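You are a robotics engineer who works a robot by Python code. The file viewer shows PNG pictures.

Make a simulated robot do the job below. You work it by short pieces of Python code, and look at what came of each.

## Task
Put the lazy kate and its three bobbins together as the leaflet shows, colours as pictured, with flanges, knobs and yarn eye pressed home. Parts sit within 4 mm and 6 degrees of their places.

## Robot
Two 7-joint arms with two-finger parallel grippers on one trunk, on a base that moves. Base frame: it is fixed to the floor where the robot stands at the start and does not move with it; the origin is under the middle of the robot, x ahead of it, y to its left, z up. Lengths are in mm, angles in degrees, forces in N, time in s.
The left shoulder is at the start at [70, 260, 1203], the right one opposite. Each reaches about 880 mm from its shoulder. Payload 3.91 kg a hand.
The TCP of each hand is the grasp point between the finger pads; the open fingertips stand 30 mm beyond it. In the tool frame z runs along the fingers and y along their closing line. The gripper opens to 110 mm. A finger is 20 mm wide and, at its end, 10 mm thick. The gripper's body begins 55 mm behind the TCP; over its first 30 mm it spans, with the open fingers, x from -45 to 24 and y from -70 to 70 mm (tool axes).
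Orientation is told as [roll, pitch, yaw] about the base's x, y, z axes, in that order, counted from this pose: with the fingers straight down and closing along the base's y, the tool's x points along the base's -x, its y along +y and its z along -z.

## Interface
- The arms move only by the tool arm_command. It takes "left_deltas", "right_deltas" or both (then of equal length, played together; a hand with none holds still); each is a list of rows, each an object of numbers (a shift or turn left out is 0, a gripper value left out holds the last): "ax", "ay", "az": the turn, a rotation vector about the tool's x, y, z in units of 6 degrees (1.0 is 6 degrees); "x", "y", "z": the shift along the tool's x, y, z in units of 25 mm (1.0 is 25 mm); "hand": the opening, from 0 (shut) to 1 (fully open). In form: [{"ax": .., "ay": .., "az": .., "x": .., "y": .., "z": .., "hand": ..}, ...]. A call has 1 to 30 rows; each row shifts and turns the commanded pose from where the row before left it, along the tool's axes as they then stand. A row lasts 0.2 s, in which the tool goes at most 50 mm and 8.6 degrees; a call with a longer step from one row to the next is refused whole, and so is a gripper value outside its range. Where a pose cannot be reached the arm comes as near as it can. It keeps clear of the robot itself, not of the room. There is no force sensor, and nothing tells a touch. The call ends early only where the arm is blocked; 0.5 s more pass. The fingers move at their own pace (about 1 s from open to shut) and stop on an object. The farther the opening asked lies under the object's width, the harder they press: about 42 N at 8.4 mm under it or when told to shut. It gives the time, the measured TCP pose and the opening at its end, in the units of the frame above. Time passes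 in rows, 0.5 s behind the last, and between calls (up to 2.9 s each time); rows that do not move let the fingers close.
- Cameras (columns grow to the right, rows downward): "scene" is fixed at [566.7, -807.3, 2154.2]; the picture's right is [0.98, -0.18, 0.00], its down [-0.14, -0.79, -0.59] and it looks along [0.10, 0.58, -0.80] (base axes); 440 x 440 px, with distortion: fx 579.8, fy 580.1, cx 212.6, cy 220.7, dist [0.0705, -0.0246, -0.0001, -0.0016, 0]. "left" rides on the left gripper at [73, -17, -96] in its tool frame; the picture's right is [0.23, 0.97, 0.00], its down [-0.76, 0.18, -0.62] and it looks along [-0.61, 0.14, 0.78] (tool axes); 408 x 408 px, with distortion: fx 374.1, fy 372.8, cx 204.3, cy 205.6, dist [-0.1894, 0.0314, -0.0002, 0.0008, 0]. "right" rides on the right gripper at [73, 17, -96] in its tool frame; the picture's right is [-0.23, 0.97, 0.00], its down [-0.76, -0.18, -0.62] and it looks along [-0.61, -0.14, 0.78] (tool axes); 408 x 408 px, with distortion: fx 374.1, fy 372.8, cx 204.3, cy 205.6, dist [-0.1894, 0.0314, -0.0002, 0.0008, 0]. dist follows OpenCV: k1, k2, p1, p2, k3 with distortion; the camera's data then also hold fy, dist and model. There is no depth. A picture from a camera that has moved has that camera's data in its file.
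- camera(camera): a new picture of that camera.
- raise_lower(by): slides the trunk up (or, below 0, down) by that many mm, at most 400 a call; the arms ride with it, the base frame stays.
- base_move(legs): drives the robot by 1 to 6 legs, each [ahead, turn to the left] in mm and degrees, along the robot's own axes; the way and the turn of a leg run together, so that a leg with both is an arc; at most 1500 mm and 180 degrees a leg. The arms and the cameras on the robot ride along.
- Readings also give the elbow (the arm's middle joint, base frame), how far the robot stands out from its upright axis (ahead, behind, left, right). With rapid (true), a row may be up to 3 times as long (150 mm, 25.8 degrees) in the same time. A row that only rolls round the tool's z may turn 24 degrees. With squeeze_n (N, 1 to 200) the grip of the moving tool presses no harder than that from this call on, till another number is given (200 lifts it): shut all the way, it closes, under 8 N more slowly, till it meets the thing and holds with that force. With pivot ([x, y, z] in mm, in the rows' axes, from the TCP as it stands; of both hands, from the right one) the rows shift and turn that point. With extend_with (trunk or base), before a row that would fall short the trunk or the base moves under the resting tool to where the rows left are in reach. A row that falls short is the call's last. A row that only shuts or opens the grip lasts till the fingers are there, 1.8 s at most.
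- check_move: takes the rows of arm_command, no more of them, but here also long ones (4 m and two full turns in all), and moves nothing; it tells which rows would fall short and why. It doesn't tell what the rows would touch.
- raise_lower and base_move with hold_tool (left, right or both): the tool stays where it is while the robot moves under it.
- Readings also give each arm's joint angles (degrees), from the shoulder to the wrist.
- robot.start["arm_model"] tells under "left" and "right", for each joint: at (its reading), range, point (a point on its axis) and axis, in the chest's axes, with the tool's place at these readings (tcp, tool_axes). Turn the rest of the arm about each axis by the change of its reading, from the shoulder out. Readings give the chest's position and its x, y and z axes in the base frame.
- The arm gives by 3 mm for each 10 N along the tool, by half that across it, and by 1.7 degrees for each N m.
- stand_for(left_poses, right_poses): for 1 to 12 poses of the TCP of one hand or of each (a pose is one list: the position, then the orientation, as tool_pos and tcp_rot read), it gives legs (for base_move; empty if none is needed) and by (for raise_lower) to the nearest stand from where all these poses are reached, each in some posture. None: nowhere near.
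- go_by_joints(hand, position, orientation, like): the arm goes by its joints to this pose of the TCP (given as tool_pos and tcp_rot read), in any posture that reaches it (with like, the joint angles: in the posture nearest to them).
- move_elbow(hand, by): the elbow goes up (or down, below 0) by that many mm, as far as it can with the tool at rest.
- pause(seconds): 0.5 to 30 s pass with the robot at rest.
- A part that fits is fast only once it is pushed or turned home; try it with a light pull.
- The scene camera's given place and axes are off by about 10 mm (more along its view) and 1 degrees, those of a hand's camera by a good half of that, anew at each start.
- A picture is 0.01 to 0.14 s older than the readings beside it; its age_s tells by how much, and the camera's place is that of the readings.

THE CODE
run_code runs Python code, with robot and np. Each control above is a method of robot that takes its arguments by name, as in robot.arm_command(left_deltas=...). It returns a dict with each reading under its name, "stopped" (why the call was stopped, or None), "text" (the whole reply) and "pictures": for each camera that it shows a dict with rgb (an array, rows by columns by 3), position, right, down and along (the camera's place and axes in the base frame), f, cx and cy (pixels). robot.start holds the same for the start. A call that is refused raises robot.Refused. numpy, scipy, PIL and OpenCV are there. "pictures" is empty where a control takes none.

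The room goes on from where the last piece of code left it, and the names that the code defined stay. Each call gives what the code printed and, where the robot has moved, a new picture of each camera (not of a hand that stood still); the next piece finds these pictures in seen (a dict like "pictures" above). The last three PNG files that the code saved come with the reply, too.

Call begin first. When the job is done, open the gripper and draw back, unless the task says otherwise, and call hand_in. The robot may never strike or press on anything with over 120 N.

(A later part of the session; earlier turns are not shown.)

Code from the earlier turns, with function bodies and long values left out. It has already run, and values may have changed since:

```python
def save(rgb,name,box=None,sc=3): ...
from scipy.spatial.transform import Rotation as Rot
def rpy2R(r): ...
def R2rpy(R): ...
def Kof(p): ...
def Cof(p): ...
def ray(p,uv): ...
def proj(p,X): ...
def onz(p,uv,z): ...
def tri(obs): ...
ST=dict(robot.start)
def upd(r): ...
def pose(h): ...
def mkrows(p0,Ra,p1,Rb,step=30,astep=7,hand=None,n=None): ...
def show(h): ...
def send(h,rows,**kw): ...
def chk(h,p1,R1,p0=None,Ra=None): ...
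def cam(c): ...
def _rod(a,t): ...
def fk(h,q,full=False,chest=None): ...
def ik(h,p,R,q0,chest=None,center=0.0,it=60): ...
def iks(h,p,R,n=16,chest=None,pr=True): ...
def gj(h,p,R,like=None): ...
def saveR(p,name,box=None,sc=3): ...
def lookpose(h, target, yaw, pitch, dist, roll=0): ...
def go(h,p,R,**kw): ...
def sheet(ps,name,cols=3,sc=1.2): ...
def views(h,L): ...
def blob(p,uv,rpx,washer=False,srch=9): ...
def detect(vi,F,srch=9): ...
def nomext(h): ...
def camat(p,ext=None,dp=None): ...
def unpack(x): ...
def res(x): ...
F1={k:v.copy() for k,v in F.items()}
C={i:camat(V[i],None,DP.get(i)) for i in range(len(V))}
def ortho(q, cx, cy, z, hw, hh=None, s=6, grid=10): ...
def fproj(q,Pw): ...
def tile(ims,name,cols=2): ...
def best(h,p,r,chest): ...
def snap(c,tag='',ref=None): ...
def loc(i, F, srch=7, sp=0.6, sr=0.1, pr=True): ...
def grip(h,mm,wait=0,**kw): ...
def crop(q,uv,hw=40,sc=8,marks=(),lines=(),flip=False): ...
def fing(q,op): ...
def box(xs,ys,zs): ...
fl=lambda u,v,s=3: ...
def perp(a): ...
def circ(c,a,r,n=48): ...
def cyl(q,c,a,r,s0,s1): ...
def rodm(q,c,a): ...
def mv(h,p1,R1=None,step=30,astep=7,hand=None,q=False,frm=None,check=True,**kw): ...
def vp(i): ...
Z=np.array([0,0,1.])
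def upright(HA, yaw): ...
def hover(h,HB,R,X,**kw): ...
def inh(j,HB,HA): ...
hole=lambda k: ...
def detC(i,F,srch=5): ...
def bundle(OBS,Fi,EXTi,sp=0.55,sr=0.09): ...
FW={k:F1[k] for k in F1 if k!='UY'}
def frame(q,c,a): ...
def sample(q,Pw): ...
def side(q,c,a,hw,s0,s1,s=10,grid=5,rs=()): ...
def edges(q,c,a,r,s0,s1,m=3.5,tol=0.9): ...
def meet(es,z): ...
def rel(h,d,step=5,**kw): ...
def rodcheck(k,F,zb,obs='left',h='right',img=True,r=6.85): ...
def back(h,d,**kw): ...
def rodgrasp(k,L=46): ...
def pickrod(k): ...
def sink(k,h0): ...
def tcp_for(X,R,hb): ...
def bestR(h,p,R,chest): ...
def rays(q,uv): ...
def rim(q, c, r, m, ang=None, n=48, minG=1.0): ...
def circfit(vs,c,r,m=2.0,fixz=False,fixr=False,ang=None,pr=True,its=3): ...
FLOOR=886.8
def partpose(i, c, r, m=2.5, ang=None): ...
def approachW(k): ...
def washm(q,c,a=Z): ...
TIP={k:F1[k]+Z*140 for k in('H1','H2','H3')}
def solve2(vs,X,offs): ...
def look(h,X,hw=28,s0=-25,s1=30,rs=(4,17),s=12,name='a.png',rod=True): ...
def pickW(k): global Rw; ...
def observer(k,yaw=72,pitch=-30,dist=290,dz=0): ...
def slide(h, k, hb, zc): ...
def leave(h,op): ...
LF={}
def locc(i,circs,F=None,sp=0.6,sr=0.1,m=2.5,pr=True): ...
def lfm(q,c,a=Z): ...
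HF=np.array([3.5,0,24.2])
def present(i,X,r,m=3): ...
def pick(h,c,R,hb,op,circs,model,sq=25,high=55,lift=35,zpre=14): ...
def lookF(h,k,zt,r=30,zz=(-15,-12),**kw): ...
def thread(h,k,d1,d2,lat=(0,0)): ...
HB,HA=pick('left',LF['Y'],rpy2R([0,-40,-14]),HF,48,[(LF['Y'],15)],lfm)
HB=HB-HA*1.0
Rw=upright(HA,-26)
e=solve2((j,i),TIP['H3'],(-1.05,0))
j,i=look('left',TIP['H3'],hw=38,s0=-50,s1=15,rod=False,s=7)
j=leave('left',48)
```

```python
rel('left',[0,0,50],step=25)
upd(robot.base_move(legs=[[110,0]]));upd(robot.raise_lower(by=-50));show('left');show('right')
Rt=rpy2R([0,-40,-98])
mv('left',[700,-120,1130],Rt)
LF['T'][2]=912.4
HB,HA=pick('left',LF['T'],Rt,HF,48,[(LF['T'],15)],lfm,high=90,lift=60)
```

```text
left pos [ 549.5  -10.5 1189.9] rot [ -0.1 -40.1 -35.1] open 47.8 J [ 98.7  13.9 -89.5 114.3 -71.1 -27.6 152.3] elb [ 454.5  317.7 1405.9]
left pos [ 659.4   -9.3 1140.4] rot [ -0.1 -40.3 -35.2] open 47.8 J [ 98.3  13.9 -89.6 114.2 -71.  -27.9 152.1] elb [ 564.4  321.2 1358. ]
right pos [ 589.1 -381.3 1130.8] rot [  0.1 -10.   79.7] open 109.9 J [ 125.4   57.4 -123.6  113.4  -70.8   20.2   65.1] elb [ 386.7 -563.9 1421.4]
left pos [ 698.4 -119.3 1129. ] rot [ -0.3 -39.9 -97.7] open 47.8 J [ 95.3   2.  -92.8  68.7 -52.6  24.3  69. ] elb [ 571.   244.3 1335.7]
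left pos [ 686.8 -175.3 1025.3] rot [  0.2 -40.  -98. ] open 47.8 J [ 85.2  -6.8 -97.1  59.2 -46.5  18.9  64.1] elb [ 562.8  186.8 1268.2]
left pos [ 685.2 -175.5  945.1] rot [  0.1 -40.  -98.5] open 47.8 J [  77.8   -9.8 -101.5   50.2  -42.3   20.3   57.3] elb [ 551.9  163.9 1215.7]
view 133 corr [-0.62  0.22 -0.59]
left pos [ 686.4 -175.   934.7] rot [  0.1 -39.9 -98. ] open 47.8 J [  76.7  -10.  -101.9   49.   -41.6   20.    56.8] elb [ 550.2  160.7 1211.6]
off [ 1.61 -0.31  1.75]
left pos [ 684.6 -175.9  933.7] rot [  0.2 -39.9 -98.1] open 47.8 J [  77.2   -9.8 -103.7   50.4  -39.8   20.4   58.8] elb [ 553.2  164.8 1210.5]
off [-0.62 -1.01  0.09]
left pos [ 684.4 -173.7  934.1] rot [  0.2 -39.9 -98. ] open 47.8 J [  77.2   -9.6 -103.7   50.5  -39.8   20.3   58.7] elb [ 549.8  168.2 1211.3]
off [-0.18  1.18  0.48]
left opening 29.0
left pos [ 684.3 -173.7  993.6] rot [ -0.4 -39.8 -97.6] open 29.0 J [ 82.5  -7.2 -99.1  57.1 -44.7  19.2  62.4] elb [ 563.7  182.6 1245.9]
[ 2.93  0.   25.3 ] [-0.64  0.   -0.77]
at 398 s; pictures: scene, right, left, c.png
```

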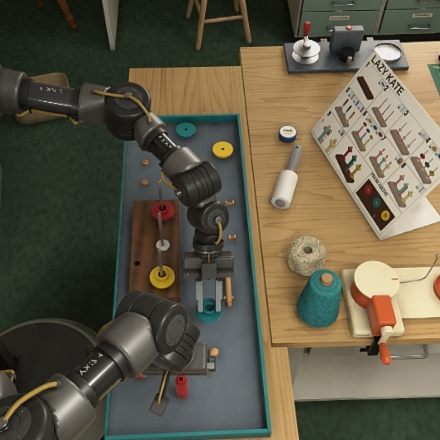

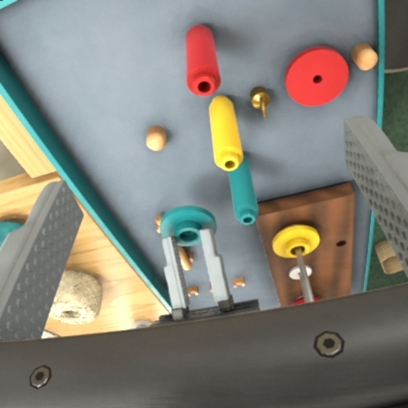

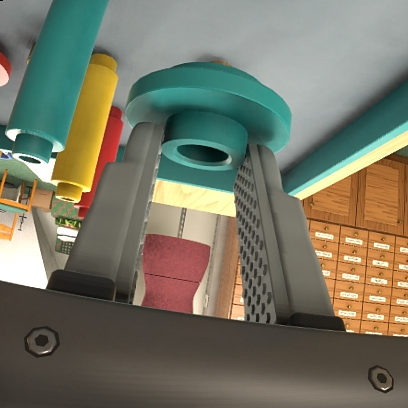

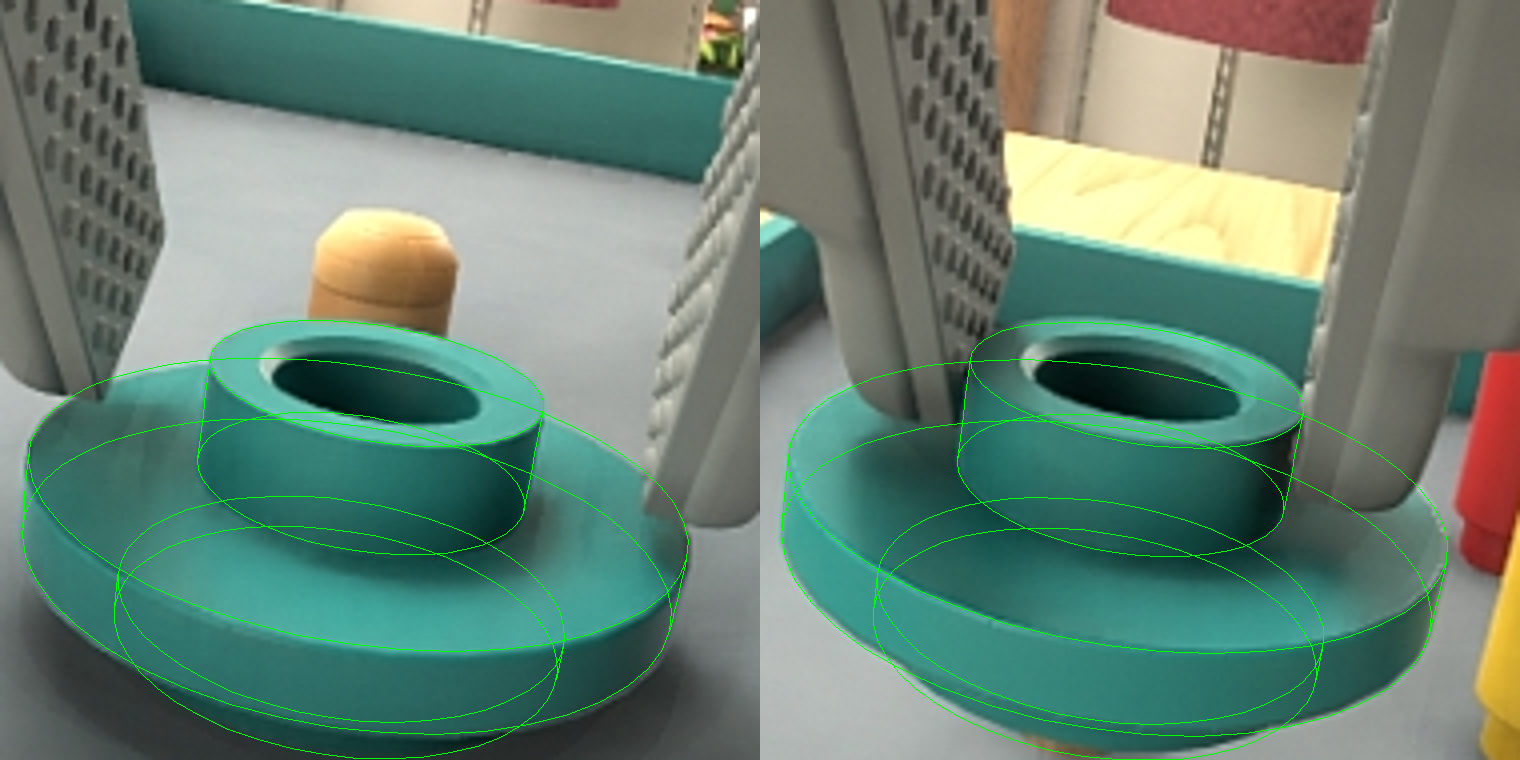

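```python
rel('left',[5,10,140],step=25)
Rw=upright(HA,-20)
mv('left',[700,35,1140],Rw)
upd(robot.raise_lower(by=50));upd(robot.base_move(legs=[[-110,0]]));show('left');show('right')
hover('left',HB,Rw,TIP['H2']+Z*62)
observer('H2',yaw=70,dist=300)
hover('left',HB,Rw,TIP['H2']+Z*38,step=8)
j,i=lookF('left','H2',38)
```

```text
left pos [ 689.6 -163.3 1132.9] rot [ -0.4 -39.8 -97.6] open 29.0 J [ 96.2  -4.  -93.7  64.5 -51.3  24.6  71.4] elb [ 565.8  203.  1341.3]
left pos [ 699.9   35.5 1139.6] rot [ -0.6 -40.1 -19.6] open 29.0 J [101.9  15.  -94.6 110.4 -73.5 -28.6 163.7] elb [ 559.   330.  1375.8]
left pos [ 586.4   35.6 1191.7] rot [ -0.5 -40.3 -19.9] open 29.0 J [102.1  15.1 -95.2 110.4 -72.7 -28.6 163.5] elb [ 450.7  329.  1428.1]
right pos [ 476.7 -380.  1180.9] rot [ -0.1 -10.   79.7] open 109.9 J [ 125.6   57.3 -123.6  113.5  -70.9   20.3   65.2] elb [ 279.6 -564.8 1471.8]
left pos [ 590.8   40.8 1137.6] rot [  0.1 -39.9 -20.3] open 29.0 J [ 96.   15.4 -97.8 109.5 -69.7 -34.8 160.2] elb [ 456.7  330.  1388.5]
right pos [ 525.   -92.5 1155.4] rot [ -0.2 -29.7  70.2] open 109.9 J [ 106.9   31.8 -108.9  115.7  -46.1    1.1  105.1] elb [ 410.4 -433.7 1443.4]
left pos [ 588.2   38.1 1117.9] rot [  0.1 -39.9 -19.6] open 29.0 J [ 93.7  14.9 -98.8 109.1 -68.9 -37.3 160.2] elb [ 459.2  326.9 1375.1]
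by pose [ 1.11 -1.98 40.32] tilt [-0.03 -0.07] as offsets [1.69, 1.94]
rod offs [(0.55, 8.0), (-0.83, 8.0)]
disc offs [(2.0, 60.9), (1.47, 60.5)]
at 410 s; pictures: scene, right, left, a.png
```

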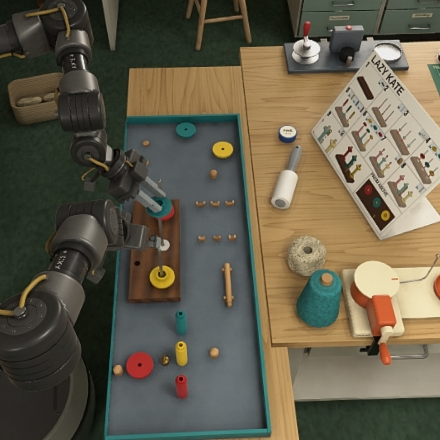

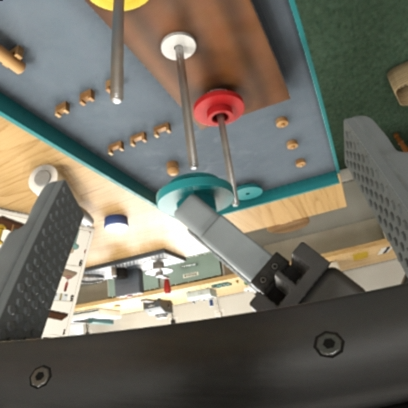

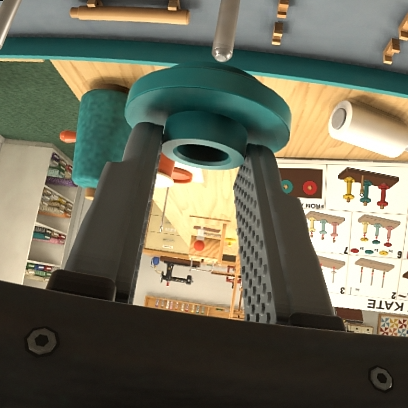

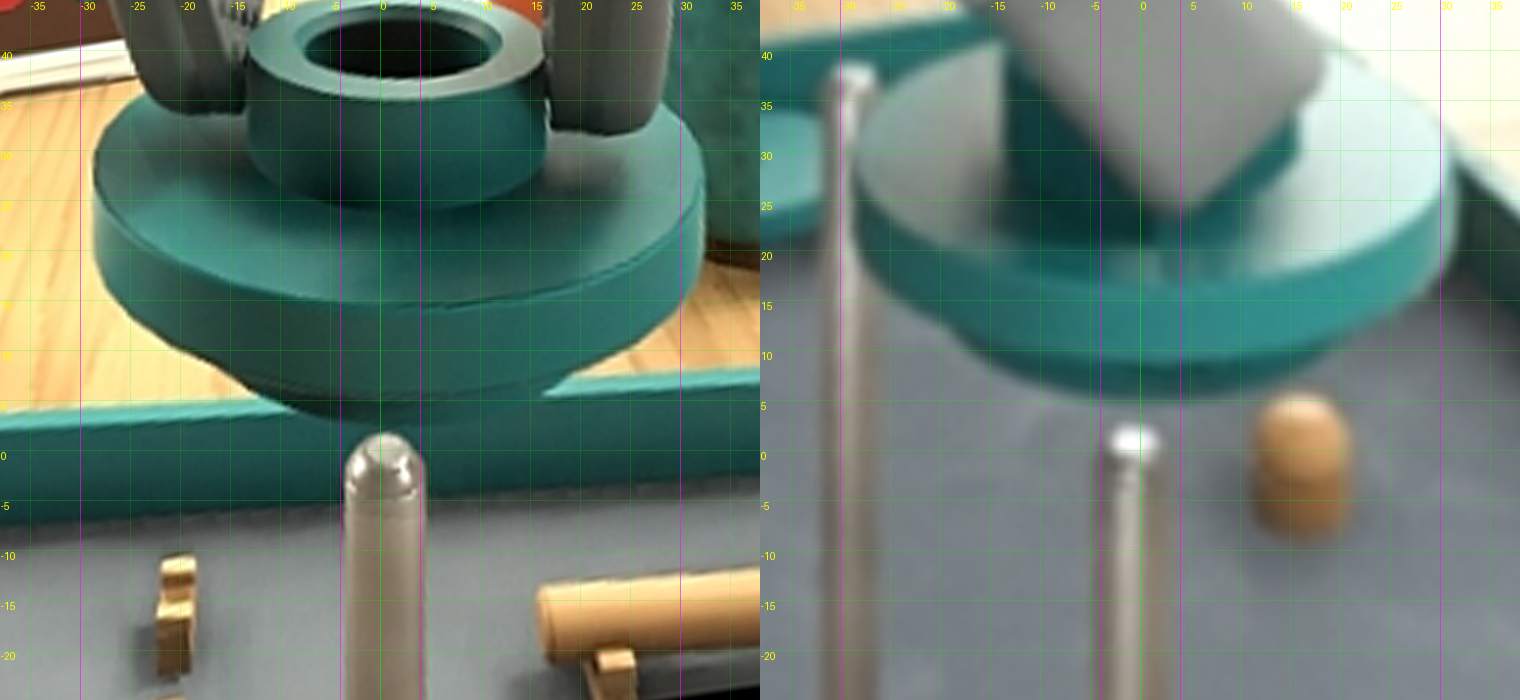

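```python
e=solve2((j,i),TIP['H2'],(1.4,2.1));rel('left',[-e[0]*.85,-e[1]*.85,-3],step=3)
j,i=lookF('left','H2',37)
```

```text
left pos [ 586.    39.7 1114.2] rot [  0.1 -39.9 -19.6] open 29.0 J [ 93.4  15.2 -99.  109.5 -68.8 -37.8 160.2] elb [ 457.   329.7 1372.5]
by pose [-1.09 -0.38 36.62] tilt [-0.03 -0.07] as offsets [0.62, -0.76]
rod offs [(0.6, 8.1), (-0.9, 7.9)]
disc offs [(-0.5, 59.8), (-0.35, 59.1)]
at 411 s; pictures: scene, a.png
```

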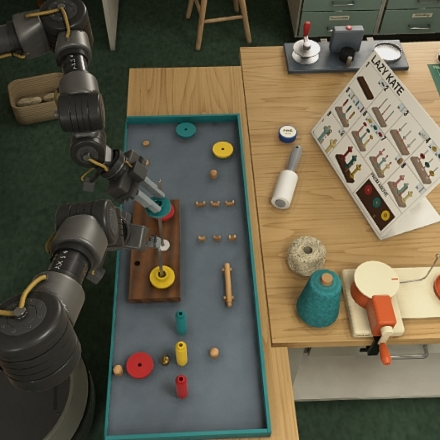

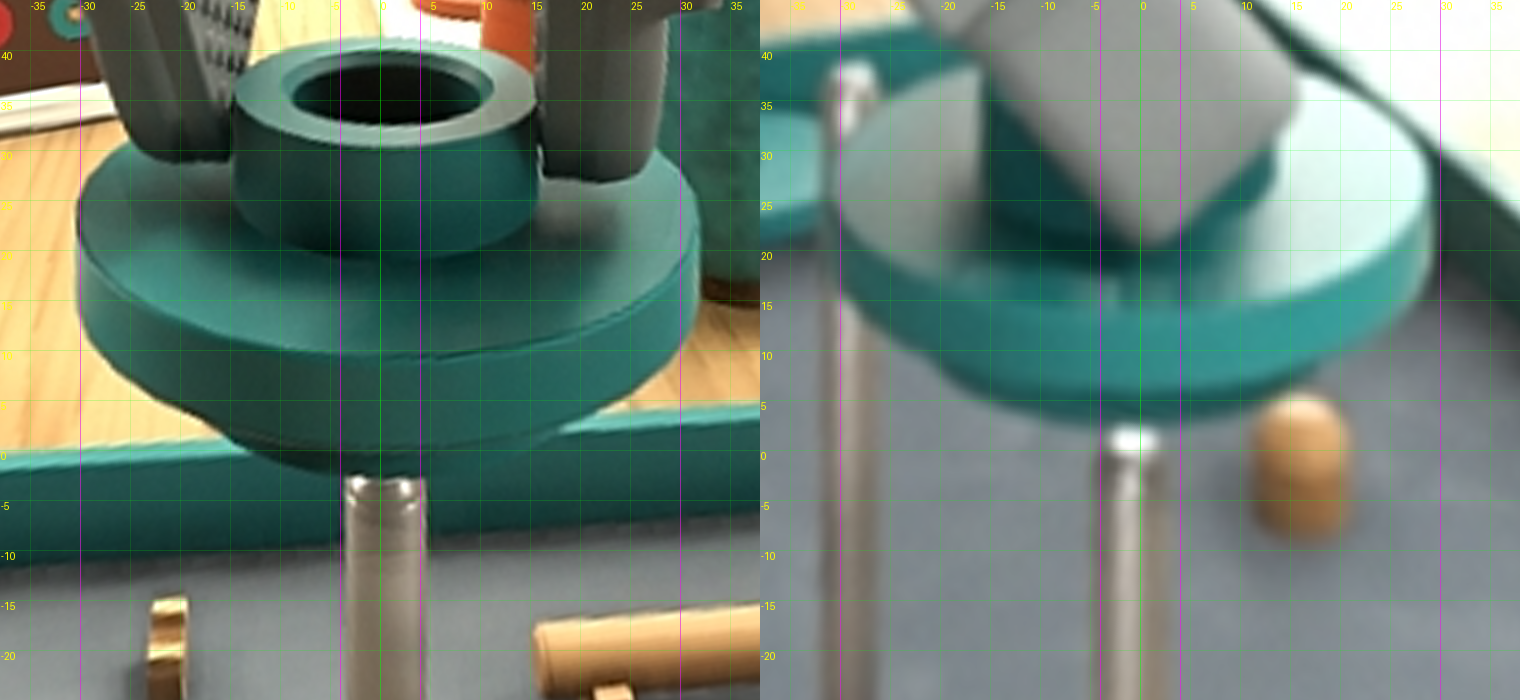

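```python
ok=thread('left','H2',20,28)
assert ok
j=snap('left');im=side(C[j],TIP['H2'],Z,38,-50,15,6)
slide('left','H2',HB,29)
j=leave('left',48);tile([im,crop(C[j],fproj(C[j],F1['H2']+Z*20),95,4,lines=lfm(C[j],F1['H2']+Z*29.6),flip=True)],'b.png')
mv('left',[520,250,1150],rpy2R([0,-30,-50]))
mv('right',[470,-310,1040],rpy2R([0,-32,20]))
i=snap('right');loc(i,FW)
tile([side(C[i],np.r_[F1[k][:2],FLOOR],Z,20,-10,105,8) for k in('CR','CY','CT')],'a.png',3)
```

```text
left pos [ 585.    41.1 1110.6] rot [  0.1 -39.9 -19.6] open 29.0 J [ 92.9  15.2 -99.1 109.4 -68.6 -38.3 160. ] elb [ 455.3  327.9 1369.2]
left pos [ 586.    38.7 1096.2] rot [  0.1 -39.9 -19.6] open 29.0 J [  90.2   15.2 -100.7  108.1  -65.5  -40.9  157.4] elb [ 459.4  329.4 1358.8]
left pos [ 587.3   40.6 1066.7] rot [  0.1 -39.9 -19.6] open 29.0 J [  86.7   15.5 -101.8  106.3  -61.8  -43.7  153.3] elb [ 456.8  329.9 1337. ]
went 47.5
left pos [ 587.1   40.  1012.1] rot [  0.1 -39.9 -19.6] open 29.0 J [  80.2   16.  -104.2  102.1  -52.7  -47.8  143.9] elb [ 452.3  335.2 1292.1]
left pos [585.4  40.3 979.7] rot [  0.  -39.9 -19.6] open 29.0 J [  76.6   16.1 -106.    98.9  -45.6  -49.2  137.4] elb [ 444.   337.3 1270.8]
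left pos [586.1  41.  964.9] rot [  0.2 -39.7 -19.7] open 29.0 J [  75.2   16.1 -107.    97.4  -42.5  -49.4  134.7] elb [ 443.4  334.8 1259.7]
at [-1.06  0.96 27.27]
left opening 47.9
left pos [576.7  43.5 992.3] rot [  0.2 -39.8 -19.8] open 47.9 J [  76.8   17.  -104.1  102.   -49.7  -50.4  140.2] elb [ 443.8  342.6 1272. ]
left pos [ 536.    58.3 1046.5] rot [  0.1 -39.9 -19.7] open 47.9 J [  83.    16.9 -100.9  116.4  -70.8  -50.7  163.8] elb [ 450.8  338.5 1304.8]
left pos [ 519.8  251.2 1149.6] rot [ -0.2 -29.7 -50. ] open 47.9 J [ 94.7  56.1 -90.9 122.9 -62.6  -4.7 106.5] elb [ 320.8  559.  1374.9]
right pos [ 470.6 -308.6 1038.2] rot [ -0.4 -31.9  20.1] open 109.9 J [  93.8   61.5 -118.5  132.3  -43.2  -36.9  125.3] elb [ 288.9 -581.8 1351.4]
view 144 corr [ 0.84 -0.44  0.12 -0.07 -0.04  0.02] {'UR': [0.1, -0.0], 'CR': [-0.1, -0.0]}
at 429 s; pictures: scene, right, left, b.png, a.png
```

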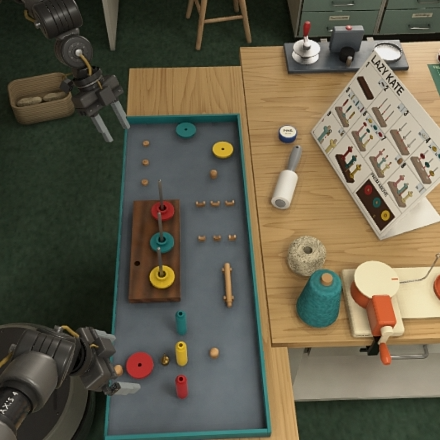

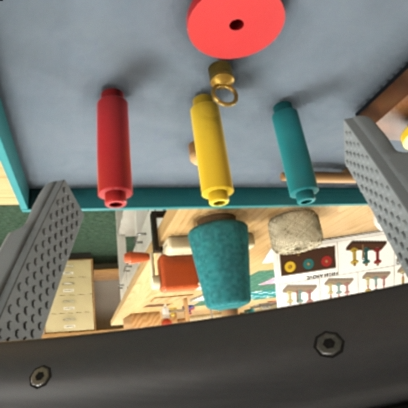

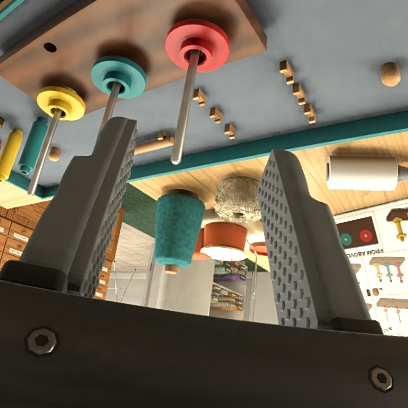

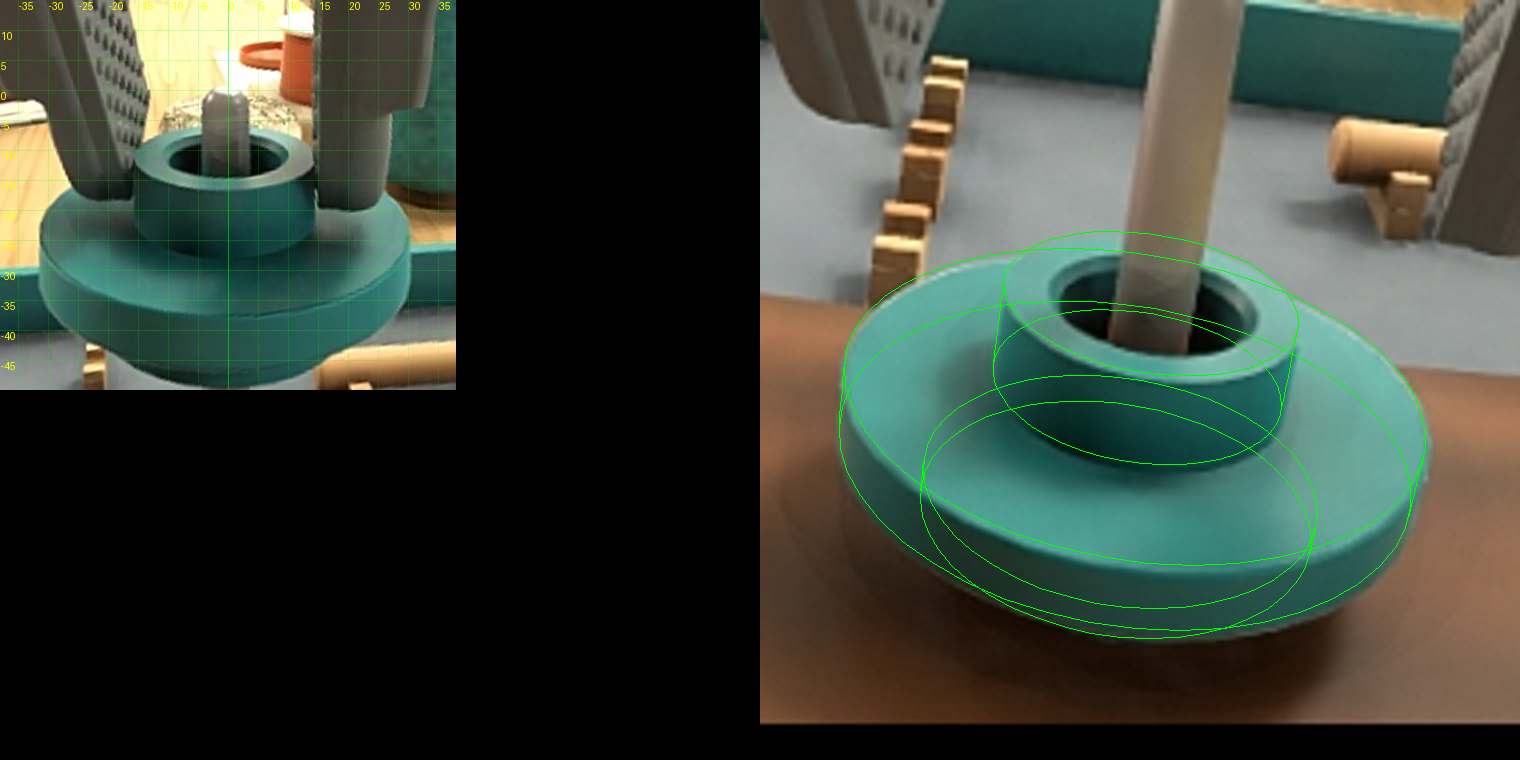

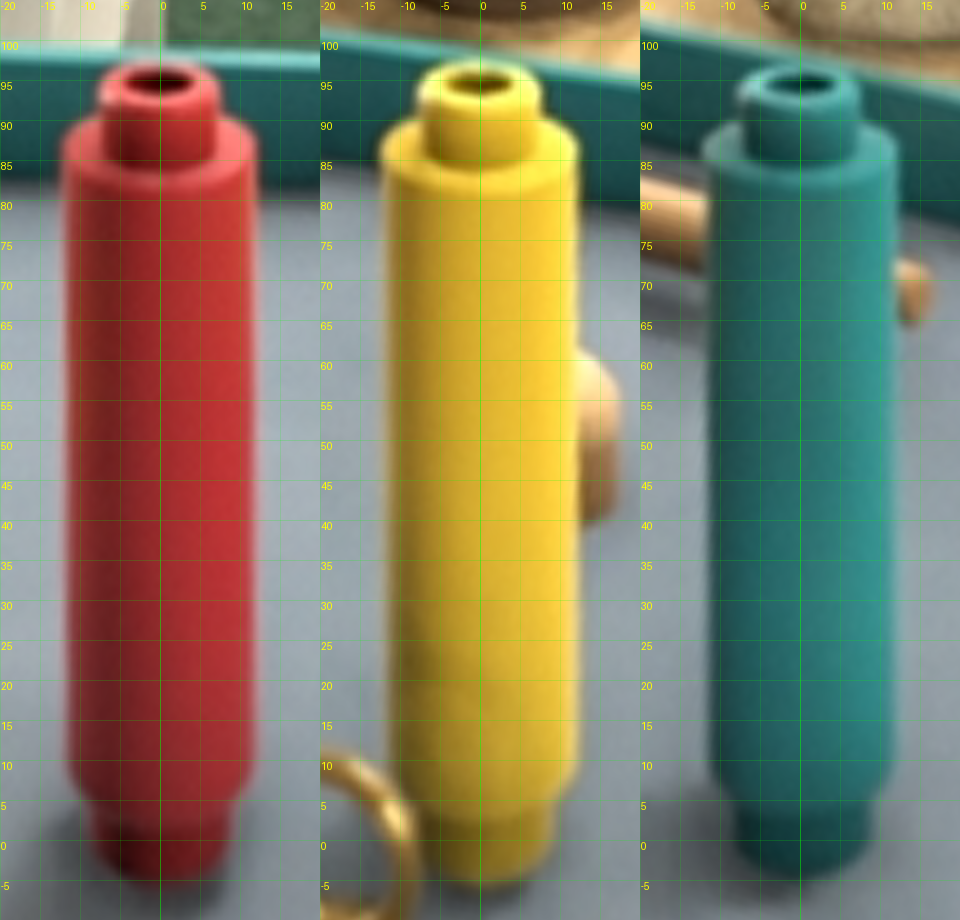

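```python
def bestS(h,p,R,x,hd,zc,y=0):
    A=Rot.from_euler('z',hd,degrees=True).as_matrix();return bestR(h,A.T@(np.array(p,float)-[x,y,0]),A.T@R,[0,0,zc])
Rd=rpy2R([0,0,83])
for x,hd,zc in((80,15,1330),(60,22,1330)):
    print(x,hd,zc)
    for p in([597,-344,978],[613,135,1170],[613,135,1025],[588,-64,1025],[470,-262,922],[690,-280,922]):print('  ',p,bestS('right',p,Rd,x,hd,zc))
    for k,yaw in(('H1',-40),('H3',-40)):
        p,R=lookpose('left',TIP[k],yaw,-30,300);print('  obs',k,bestS('left',p,R,x,hd,zc))
```

```text
80 15 1330
   [597, -344, 978] (array([  94.,   68., -115.,  111.,  -70.,   -6.,   64.]), 14)
   [613, 135, 1170] (array([ 118.,   -5., -119.,   80.,  -64.,   33.,  107.]), 18)
   [613, 135, 1025] (array([  99.,   -5., -117.,   76.,  -65.,   16.,  104.]), 18)
   [588, -64, 1025] (array([ 103.,   25., -120.,  113.,  -63.,    2.,  107.]), 21)
   [470, -262, 922] (array([  80.,   59., -117.,  133.,  -66.,  -27.,   91.]), 11)
   [690, -280, 922] (array([  85.,   50., -112.,   86.,  -64.,   -2.,   58.]), 20)
  obs H1 (array([ 111.,   32., -104.,  134.,  -55.,  -11.,  137.]), 10)
  obs H3 (array([ 116.,   -5., -101.,  127.,  -58.,  -16.,  167.]), 5)
60 22 1330
   [597, -344, 978] (array([  90.,   78., -110.,  111.,  -72.,   -7.,   61.]), 12)
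   [613, 135, 1170] (array([ 119.,    5., -121.,   85.,  -64.,   31.,  109.]), 20)
   [613, 135, 1025] (array([ 100.,    5., -119.,   82.,  -64.,   14.,  106.]), 20)
   [588, -64, 1025] (array([ 104.,   35., -121.,  116.,  -65.,    0.,  107.]), 19)
   [470, -262, 922] (array([  74.,   70., -111.,  134.,  -66.,  -28.,   88.]), 10)
   [690, -280, 922] (array([  83.,   59., -110.,   87.,  -64.,   -2.,   57.]), 20)
  obs H1 (array([106.,  24., -99., 123., -56.,  -7., 128.]), 21)
  obs H3 (array([111.,  -8., -97., 117., -58., -13., 154.]), 15)
at 429 s; pictures: none, as the robot has not moved
```

```python
mv('right',[500,-400,1180],rpy2R([0,0,66]))
upd(robot.base_move(legs=[[58,0],[0,17]]));upd(robot.raise_lower(by=-20));print(ST['robot x, y, heading'],ST['chest position']);show('left');show('right')
Rd=rpy2R([0,0,83])
mv('right',[590,-340,1130],Rd)
i=snap('right');loc(i,FW,sp=1.5,sr=.2)
for k in('CR','CY','CT'):circfit([22,23,24,25,26,i] ,F1[k],4.6,m=1)
```

```text
right pos [ 498.8 -401.8 1180.3] rot [ 0.1 -0.2 66.1] open 109.9 J [ 124.7   50.9 -125.2  107.9  -76.6   18.1   76.2] elb [ 305.6 -541.1 1486.5]
[72.0, 4.4, 17.0] [72.4, -0.1, 1332.3]
left pos [ 483.1  385.6 1129.2] rot [ -0.2 -29.8 -33. ] open 47.9 J [ 95.   56.  -90.4 122.9 -63.1  -4.3 106.9] elb [ 202.5  621.3 1354.7]
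right pos [ 653.6 -241.8 1161.3] rot [ 0.1 -0.2 83.1] open 109.9 J [ 124.5   51.  -125.   107.8  -76.7   18.    76.2] elb [ 510.8 -430.7 1465.5]
right pos [ 589.5 -340.8 1129.7] rot [ 0.2 -0.3 83.1] open 109.9 J [ 131.1   69.5 -130.2  119.5  -82.3   11.3   69.6] elb [ 441.9 -523.3 1420.7]
view 145 corr [ 1.01 -0.66 -0.83  0.06 -0.1  -0.  ] {'H4': [0.0, -0.0], 'UR': [0.1, -0.0], 'CR': [0.0, 0.0], 'CY': [0.0, 0.0], 'CT': [-0.1, 0.1]}
circle [ 597.19 -344.16  981.81    4.26] n 265 med res 0.12
circle [ 606.91 -269.67  981.67    4.2 ] n 290 med res 0.1
circle [ 616.56 -195.21  981.56    4.2 ] n 261 med res 0.2
at 437 s; pictures: scene, right, left
```

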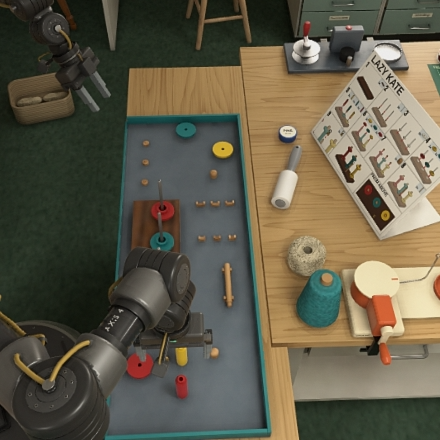

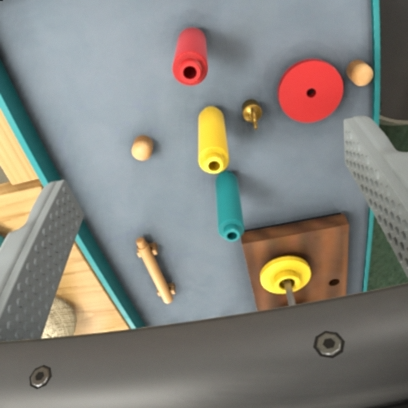

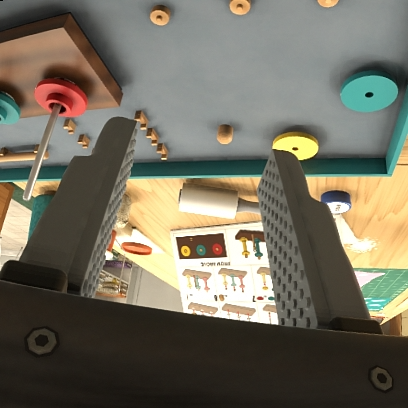

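```python
def corem(q,c,a=Z): return cyl(q,c,a,7.5,-8,0)+cyl(q,c,a,12,-83.7,-8)+cyl(q,c,a,9,-94.7,-83.7)
HC=np.array([0,0,-3.])
c=F1['CR'];FW.pop('CR')
HB,HA=pick('right',c,Rd,HC,44,[(c,4.25)],corem,sq=200,high=60,zpre=36,lift=30)
```

```text
right pos [ 599.  -345.9 1037.5] rot [-0.2  0.4 82.5] open 43.9 J [ 116.1   69.  -132.1  115.2  -70.7    0.7   67.2] elb [ 458.8 -512.9 1385. ]
right pos [ 597.  -342.3 1014.2] rot [-0.1 -0.1 83.2] open 43.9 J [ 108.4   69.4 -128.1  113.9  -68.3   -2.5   65.6] elb [ 463.  -515.7 1370.8]
view 146 corr [ 0.07 -0.37 -0.17]
right pos [ 596.3 -345.6  980.7] rot [ 0.3 -0.2 83.1] open 43.9 J [  97.9   69.3 -122.3  110.4  -65.6   -5.4   62.8] elb [ 467.5 -510.9 1346.8]
off [-0.8  -1.23  2.03]
right pos [ 597.1 -342.8  978.4] rot [ 0.3 -0.1 83.1] open 43.9 J [  97.6   69.  -122.3  110.2  -65.3   -5.6   62.8] elb [ 468.5 -510.9 1344.6]
off [-0.2   0.43 -1.07]
right pos [ 597.3 -343.9  978.5] rot [ 0.3 -0.2 83.1] open 43.9 J [  97.7   69.1 -122.3  110.2  -65.4   -5.5   62.8] elb [ 468.5 -510.9 1344.6]
off [-0.18  0.36 -0.37]
right opening 21.7
right pos [ 597.2 -343.8 1009.3] rot [ 0.3 -0.2 83.1] open 21.7 J [ 103.4   70.6 -120.7  113.   -71.5   -2.5   64.4] elb [ 461.3 -516.3 1350.3]
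[ 0.33  0.   -3.37] [-0.  0. -1.]
at 444 s; pictures: scene, right, c.png
```

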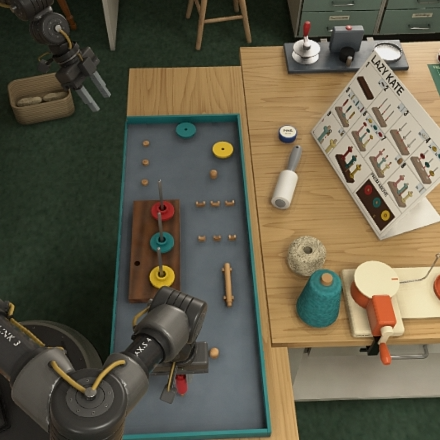

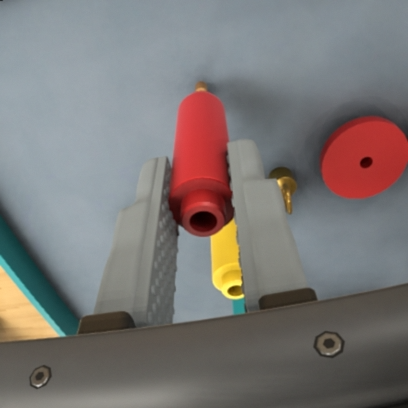

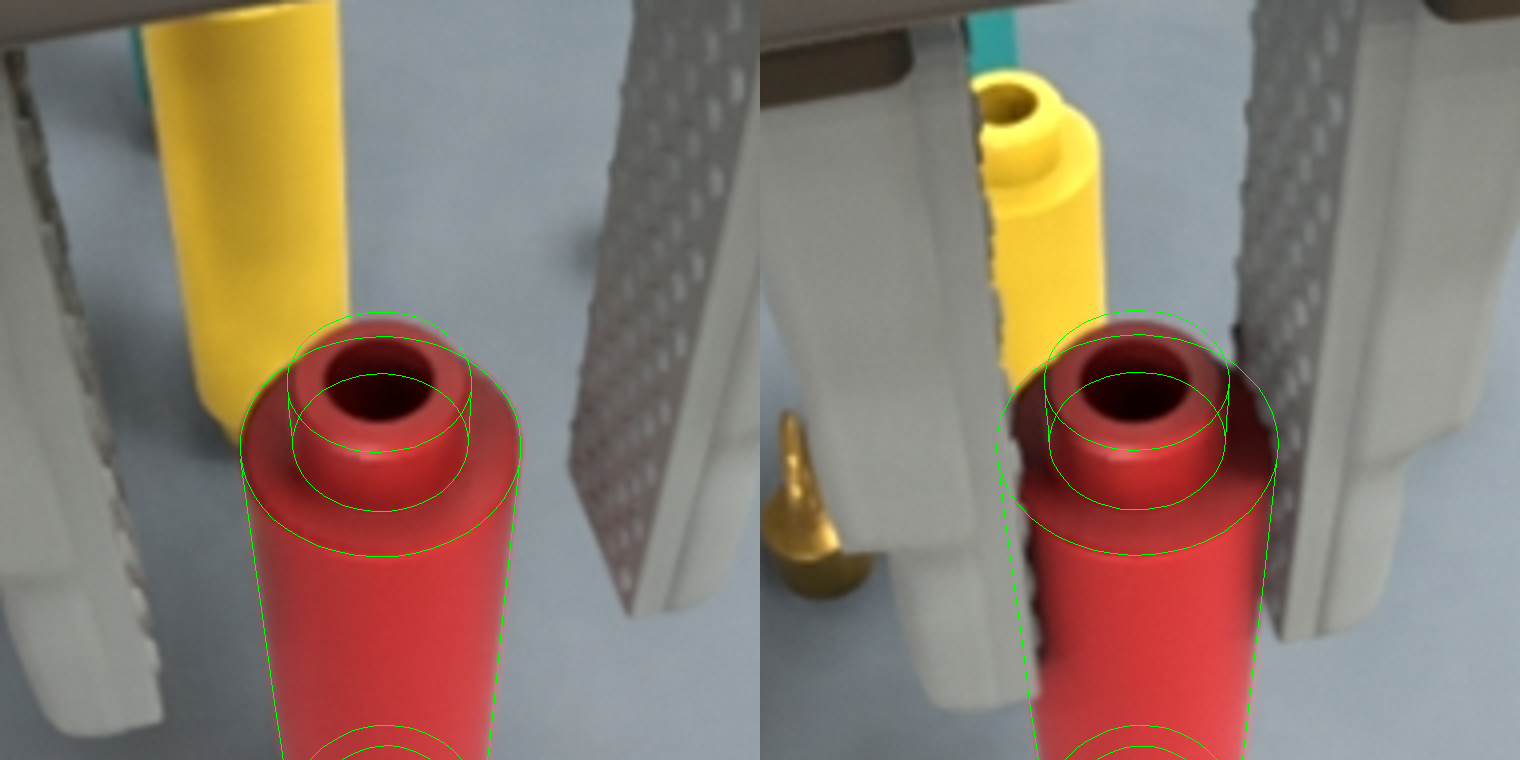

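```python
Rd=upright(HA,83)
rel('right',[0,0,80],step=25)
mv('right',[650,-170,1185],Rd)
def observerL(k,yaw=-30,pitch=-30,dist=310,dz=0):
    p,R=lookpose('left',TIP[k]+Z*dz,yaw,pitch,dist);mv('left',p,R,hand=1)
observerL('H1')
hover('right',HB,Rd,TIP['H1']+Z*125)
hover('right',HB,Rd,TIP['H1']+Z*107,step=8)
def lookC(k,zt):
    X=TIP[k];j,i=look('right',X,hw=22,s0=-35,s1=70,rs=(4,12),s=8)
    for zz in((-78,-66),(-55,-42)):print('core offs',zz,[(round(float(e['off']),2),round(e['wid'],1)) for e in[edges(C[v],X,Z,12,zt+zz[0],zt+zz[1],m=3.5) for v in(j,i)]])
    return j,i
j,i=lookC('H1',107)
```

```text
right pos [ 596.7 -343.9 1088.1] rot [ 0.5  0.  83.2] open 21.7 J [ 118.    71.1 -122.6  116.8  -80.8    5.5   67.3] elb [ 449.2 -518.3 1391.1]
right pos [ 650.1 -171.1 1185.3] rot [ 0.  -0.4 83.1] open 21.6 J [ 124.6   41.9 -121.1  107.6  -75.6   21.8   85.4] elb [ 531.8 -375.3 1489.2]
left pos [ 465.7  189.2 1161.5] rot [  0.  -29.9 -30.2] open 110.5 J [106.2  23.4 -94.1 136.9 -69.  -15.6 156.4] elb [ 362.3  484.9 1429.8]
right pos [ 614.2  134.1 1177.5] rot [-0.4 -0.2 82.6] open 21.6 J [ 115.7   -0.8 -113.6   79.6  -71.    28.9  104.2] elb [ 536.2  -94.9 1486.1]
right pos [ 613.1  135.2 1160.3] rot [ 0.  -0.1 83.1] open 21.6 J [ 113.7   -0.6 -113.7   80.1  -70.2   27.3  104.3] elb [ 541.5  -96.8 1473.1]
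by pose [  0.08   0.17 107.39] tilt [0.01 0.1 ] as offsets [0.01, -0.19]
rod offs [(-0.2, 7.8), (0.3, 7.9)]
core offs (-78, -66) [(0.15, 24.0), (0.35, 23.9)]
core offs (-55, -42) [(0.65, 23.1), (0.23, 23.6)]
at 455 s; pictures: scene, right, left, a.png
```

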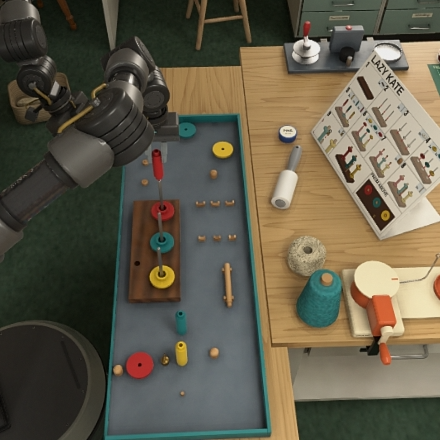

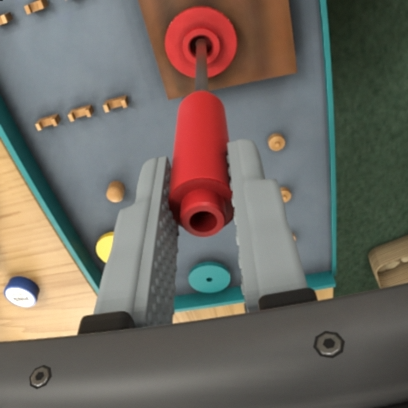

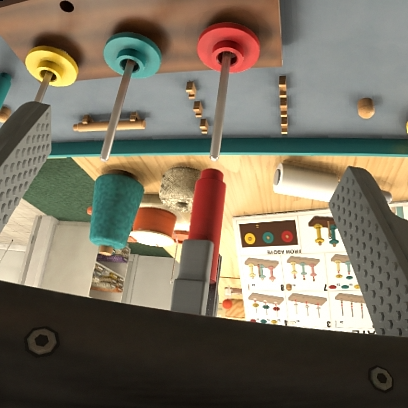

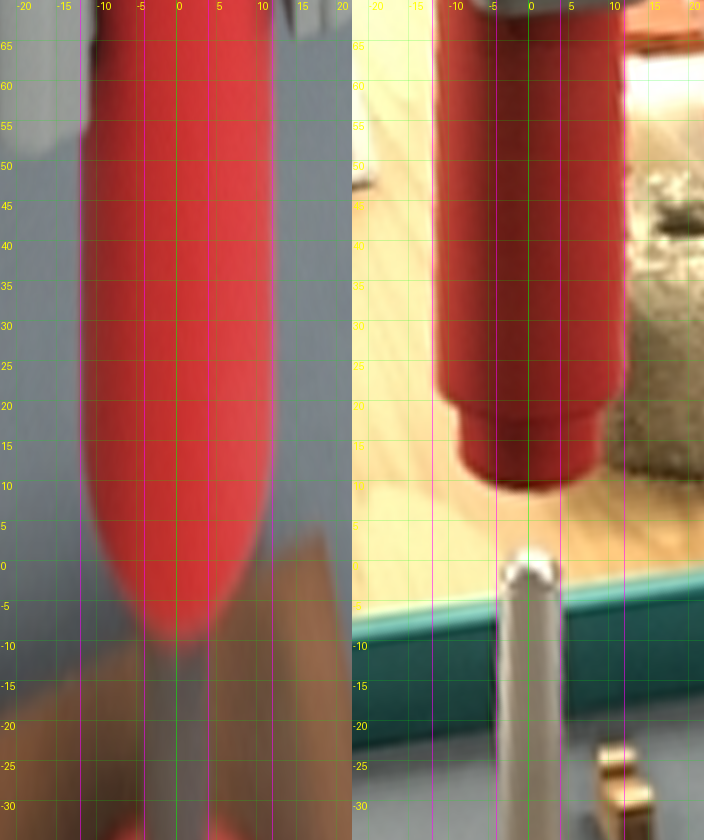

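```python
e=solve2((j,i),TIP['H1'],(0.3,0.05))
ok=thread('right','H1',22,25,-e);assert ok
def downto(h,k,hb,zt,step=5,g=0.3):
    p0,Ra=pose(h);b=p0+Ra@hb-F1[k];rel(h,[-g*b[0],-g*b[1],zt-b[2]],step=step,q=True);p0,Ra=pose(h);b=p0+Ra@hb-F1[k];print('at',b);return b
downto('right','H1',HB,165);downto('right','H1',HB,130)
observerL('H1',dz=-70,pitch=-28)
def seatview(k,name='a.png',s0=0,s1=130,s=7,hw=36,h='right'):
    o='left' if h=='right' else 'right'
    j=snap(h);i=snap(o);loc(i,{'H4':F1['H4']},pr=False)
    tile([side(C[v],F1[k],Z,hw,s0,s1,s) for v in(i,j)],name);return j,i
j,i=seatview('H1')
```

```text
right pos [ 612.1  135.  1156.4] rot [ 0.  -0.1 83.1] open 21.6 J [ 113.3   -0.6 -113.7   80.3  -70.    26.8  104.5] elb [ 542.9  -94.3 1472.6]
right pos [ 612.5  135.  1138.9] rot [ 0.  -0.2 83.1] open 21.6 J [ 111.5   -0.6 -114.1   80.5  -69.2   25.   104.9] elb [ 548.3  -96.8 1459.3]
right pos [ 612.1  135.5 1112.8] rot [ 0.  -0.1 83.1] open 21.6 J [ 108.7   -0.6 -114.7   80.4  -68.1   22.4  105.1] elb [ 552.5  -90.7 1441.2]
went 47.5
at [ -0.42   0.47 164.59]
at [ -1.32   0.37 130.59]
left pos [ 468.6  188.8 1096.5] rot [ -0.2 -28.  -29.7] open 110.5 J [ 97.3  21.8 -98.1 133.6 -68.6 -23.9 152.2] elb [ 377.2  484.3 1373.8]
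at 464 s; pictures: scene, right, left, a.png
```

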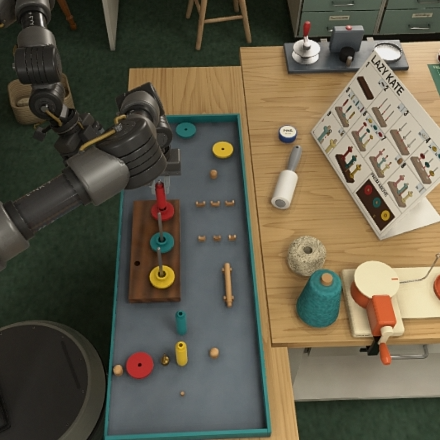

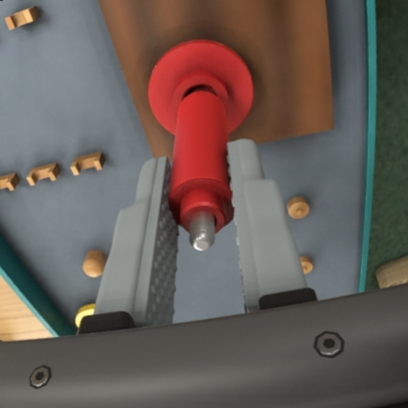

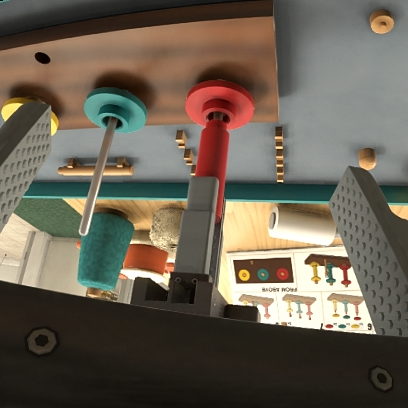

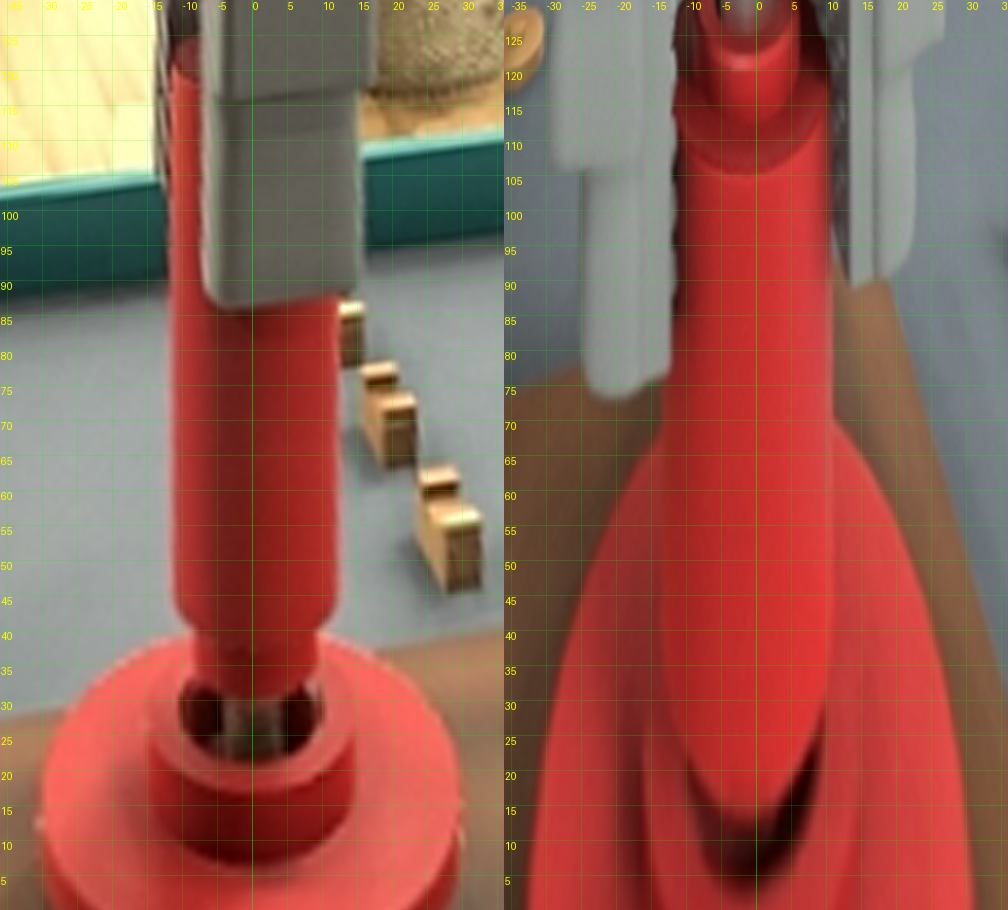

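```python
def push(h,k,hb,d,step=1.5):
    rel(h,[0,0,-d],step=step,q=True);p0,Ra=pose(h);b=p0+Ra@hb-F1[k];print('pushed',d,'at',b,'fk z',round(float(fk(h,ST[h+'_joint angles'])[0][2]-p0[2]+b[2]),2));return b
for d in(10,5,5):push('right','H1',HB,d)
j,i=seatview('H1',s1=70,s=10)
```

```text
pushed 10 at [ -0.52  -0.13 120.29] fk z 120.94
pushed 5 at [  0.38  -0.53 116.19] fk z 117.12
pushed 5 at [ -0.62   0.95 113.69] fk z 114.19
at 468 s; pictures: scene, right, a.png
```

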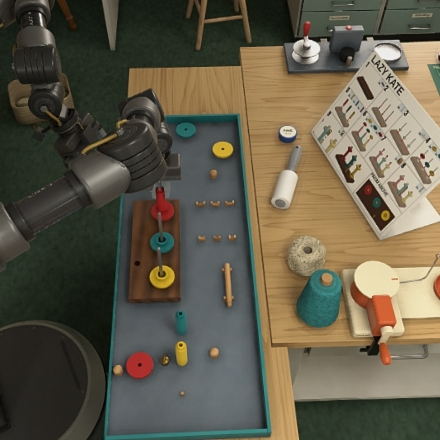

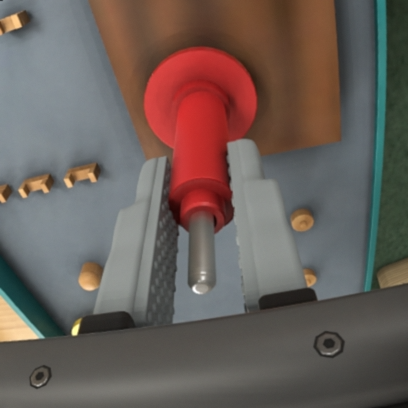

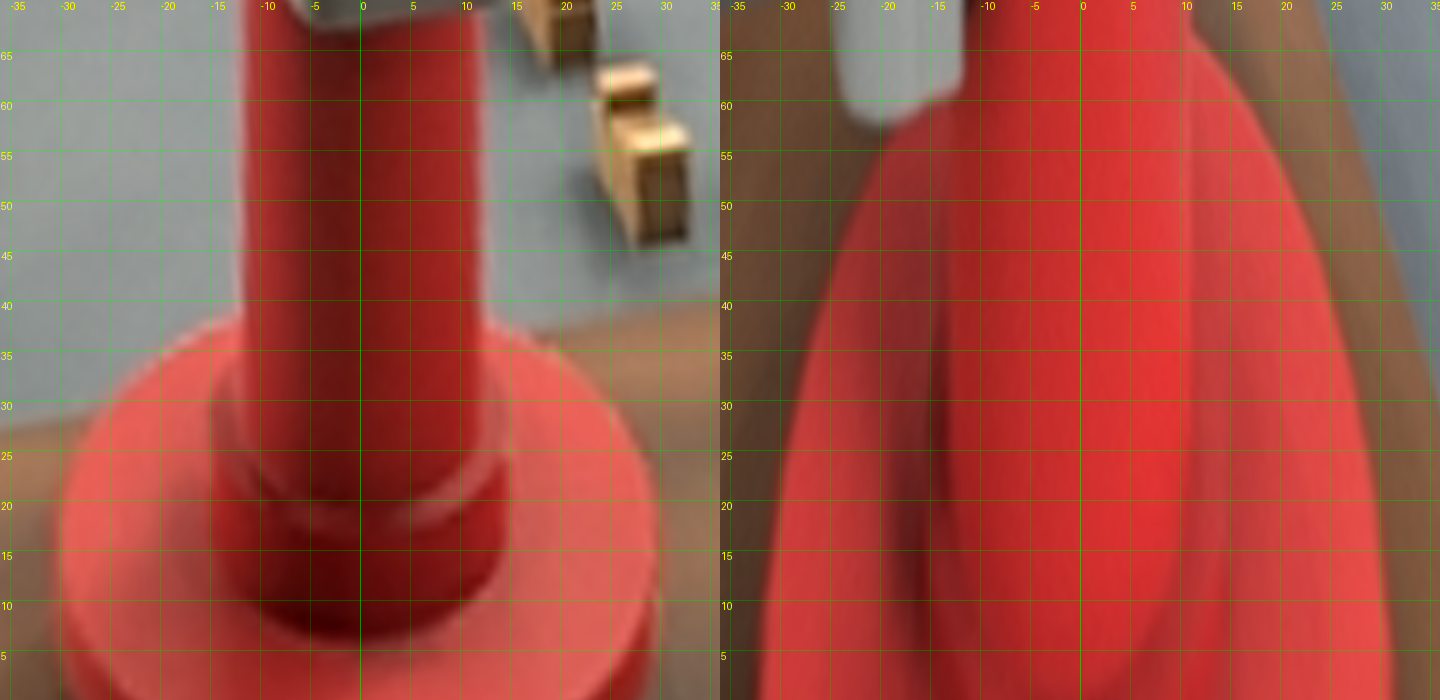

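```python
push('right','H1',HB,7)
i=snap('left');loc(i,{'H4':F1['H4']},pr=False);ims=[side(C[i],F1['H1'],Z,36,-25,60,8)]
push('right','H1',HB,-8,step=3)
i=snap('left');loc(i,{'H4':F1['H4']},pr=False);ims+=[side(C[i],F1['H1'],Z,36,-25,60,8)]
push('right','H1',HB,-7,step=3)
i=snap('left');loc(i,{'H4':F1['H4']},pr=False);ims+=[side(C[i],F1['H1'],Z,36,-25,60,8)]
tile(ims,'a.png',3)
```

```text
pushed 7 at [ -0.93   1.26 113.49] fk z 113.77
pushed -8 at [ -0.32   1.27 113.69] fk z 114.48
pushed -7 at [ -1.92  -0.14 119.69] fk z 119.83
at 472 s; pictures: scene, right, a.png
```

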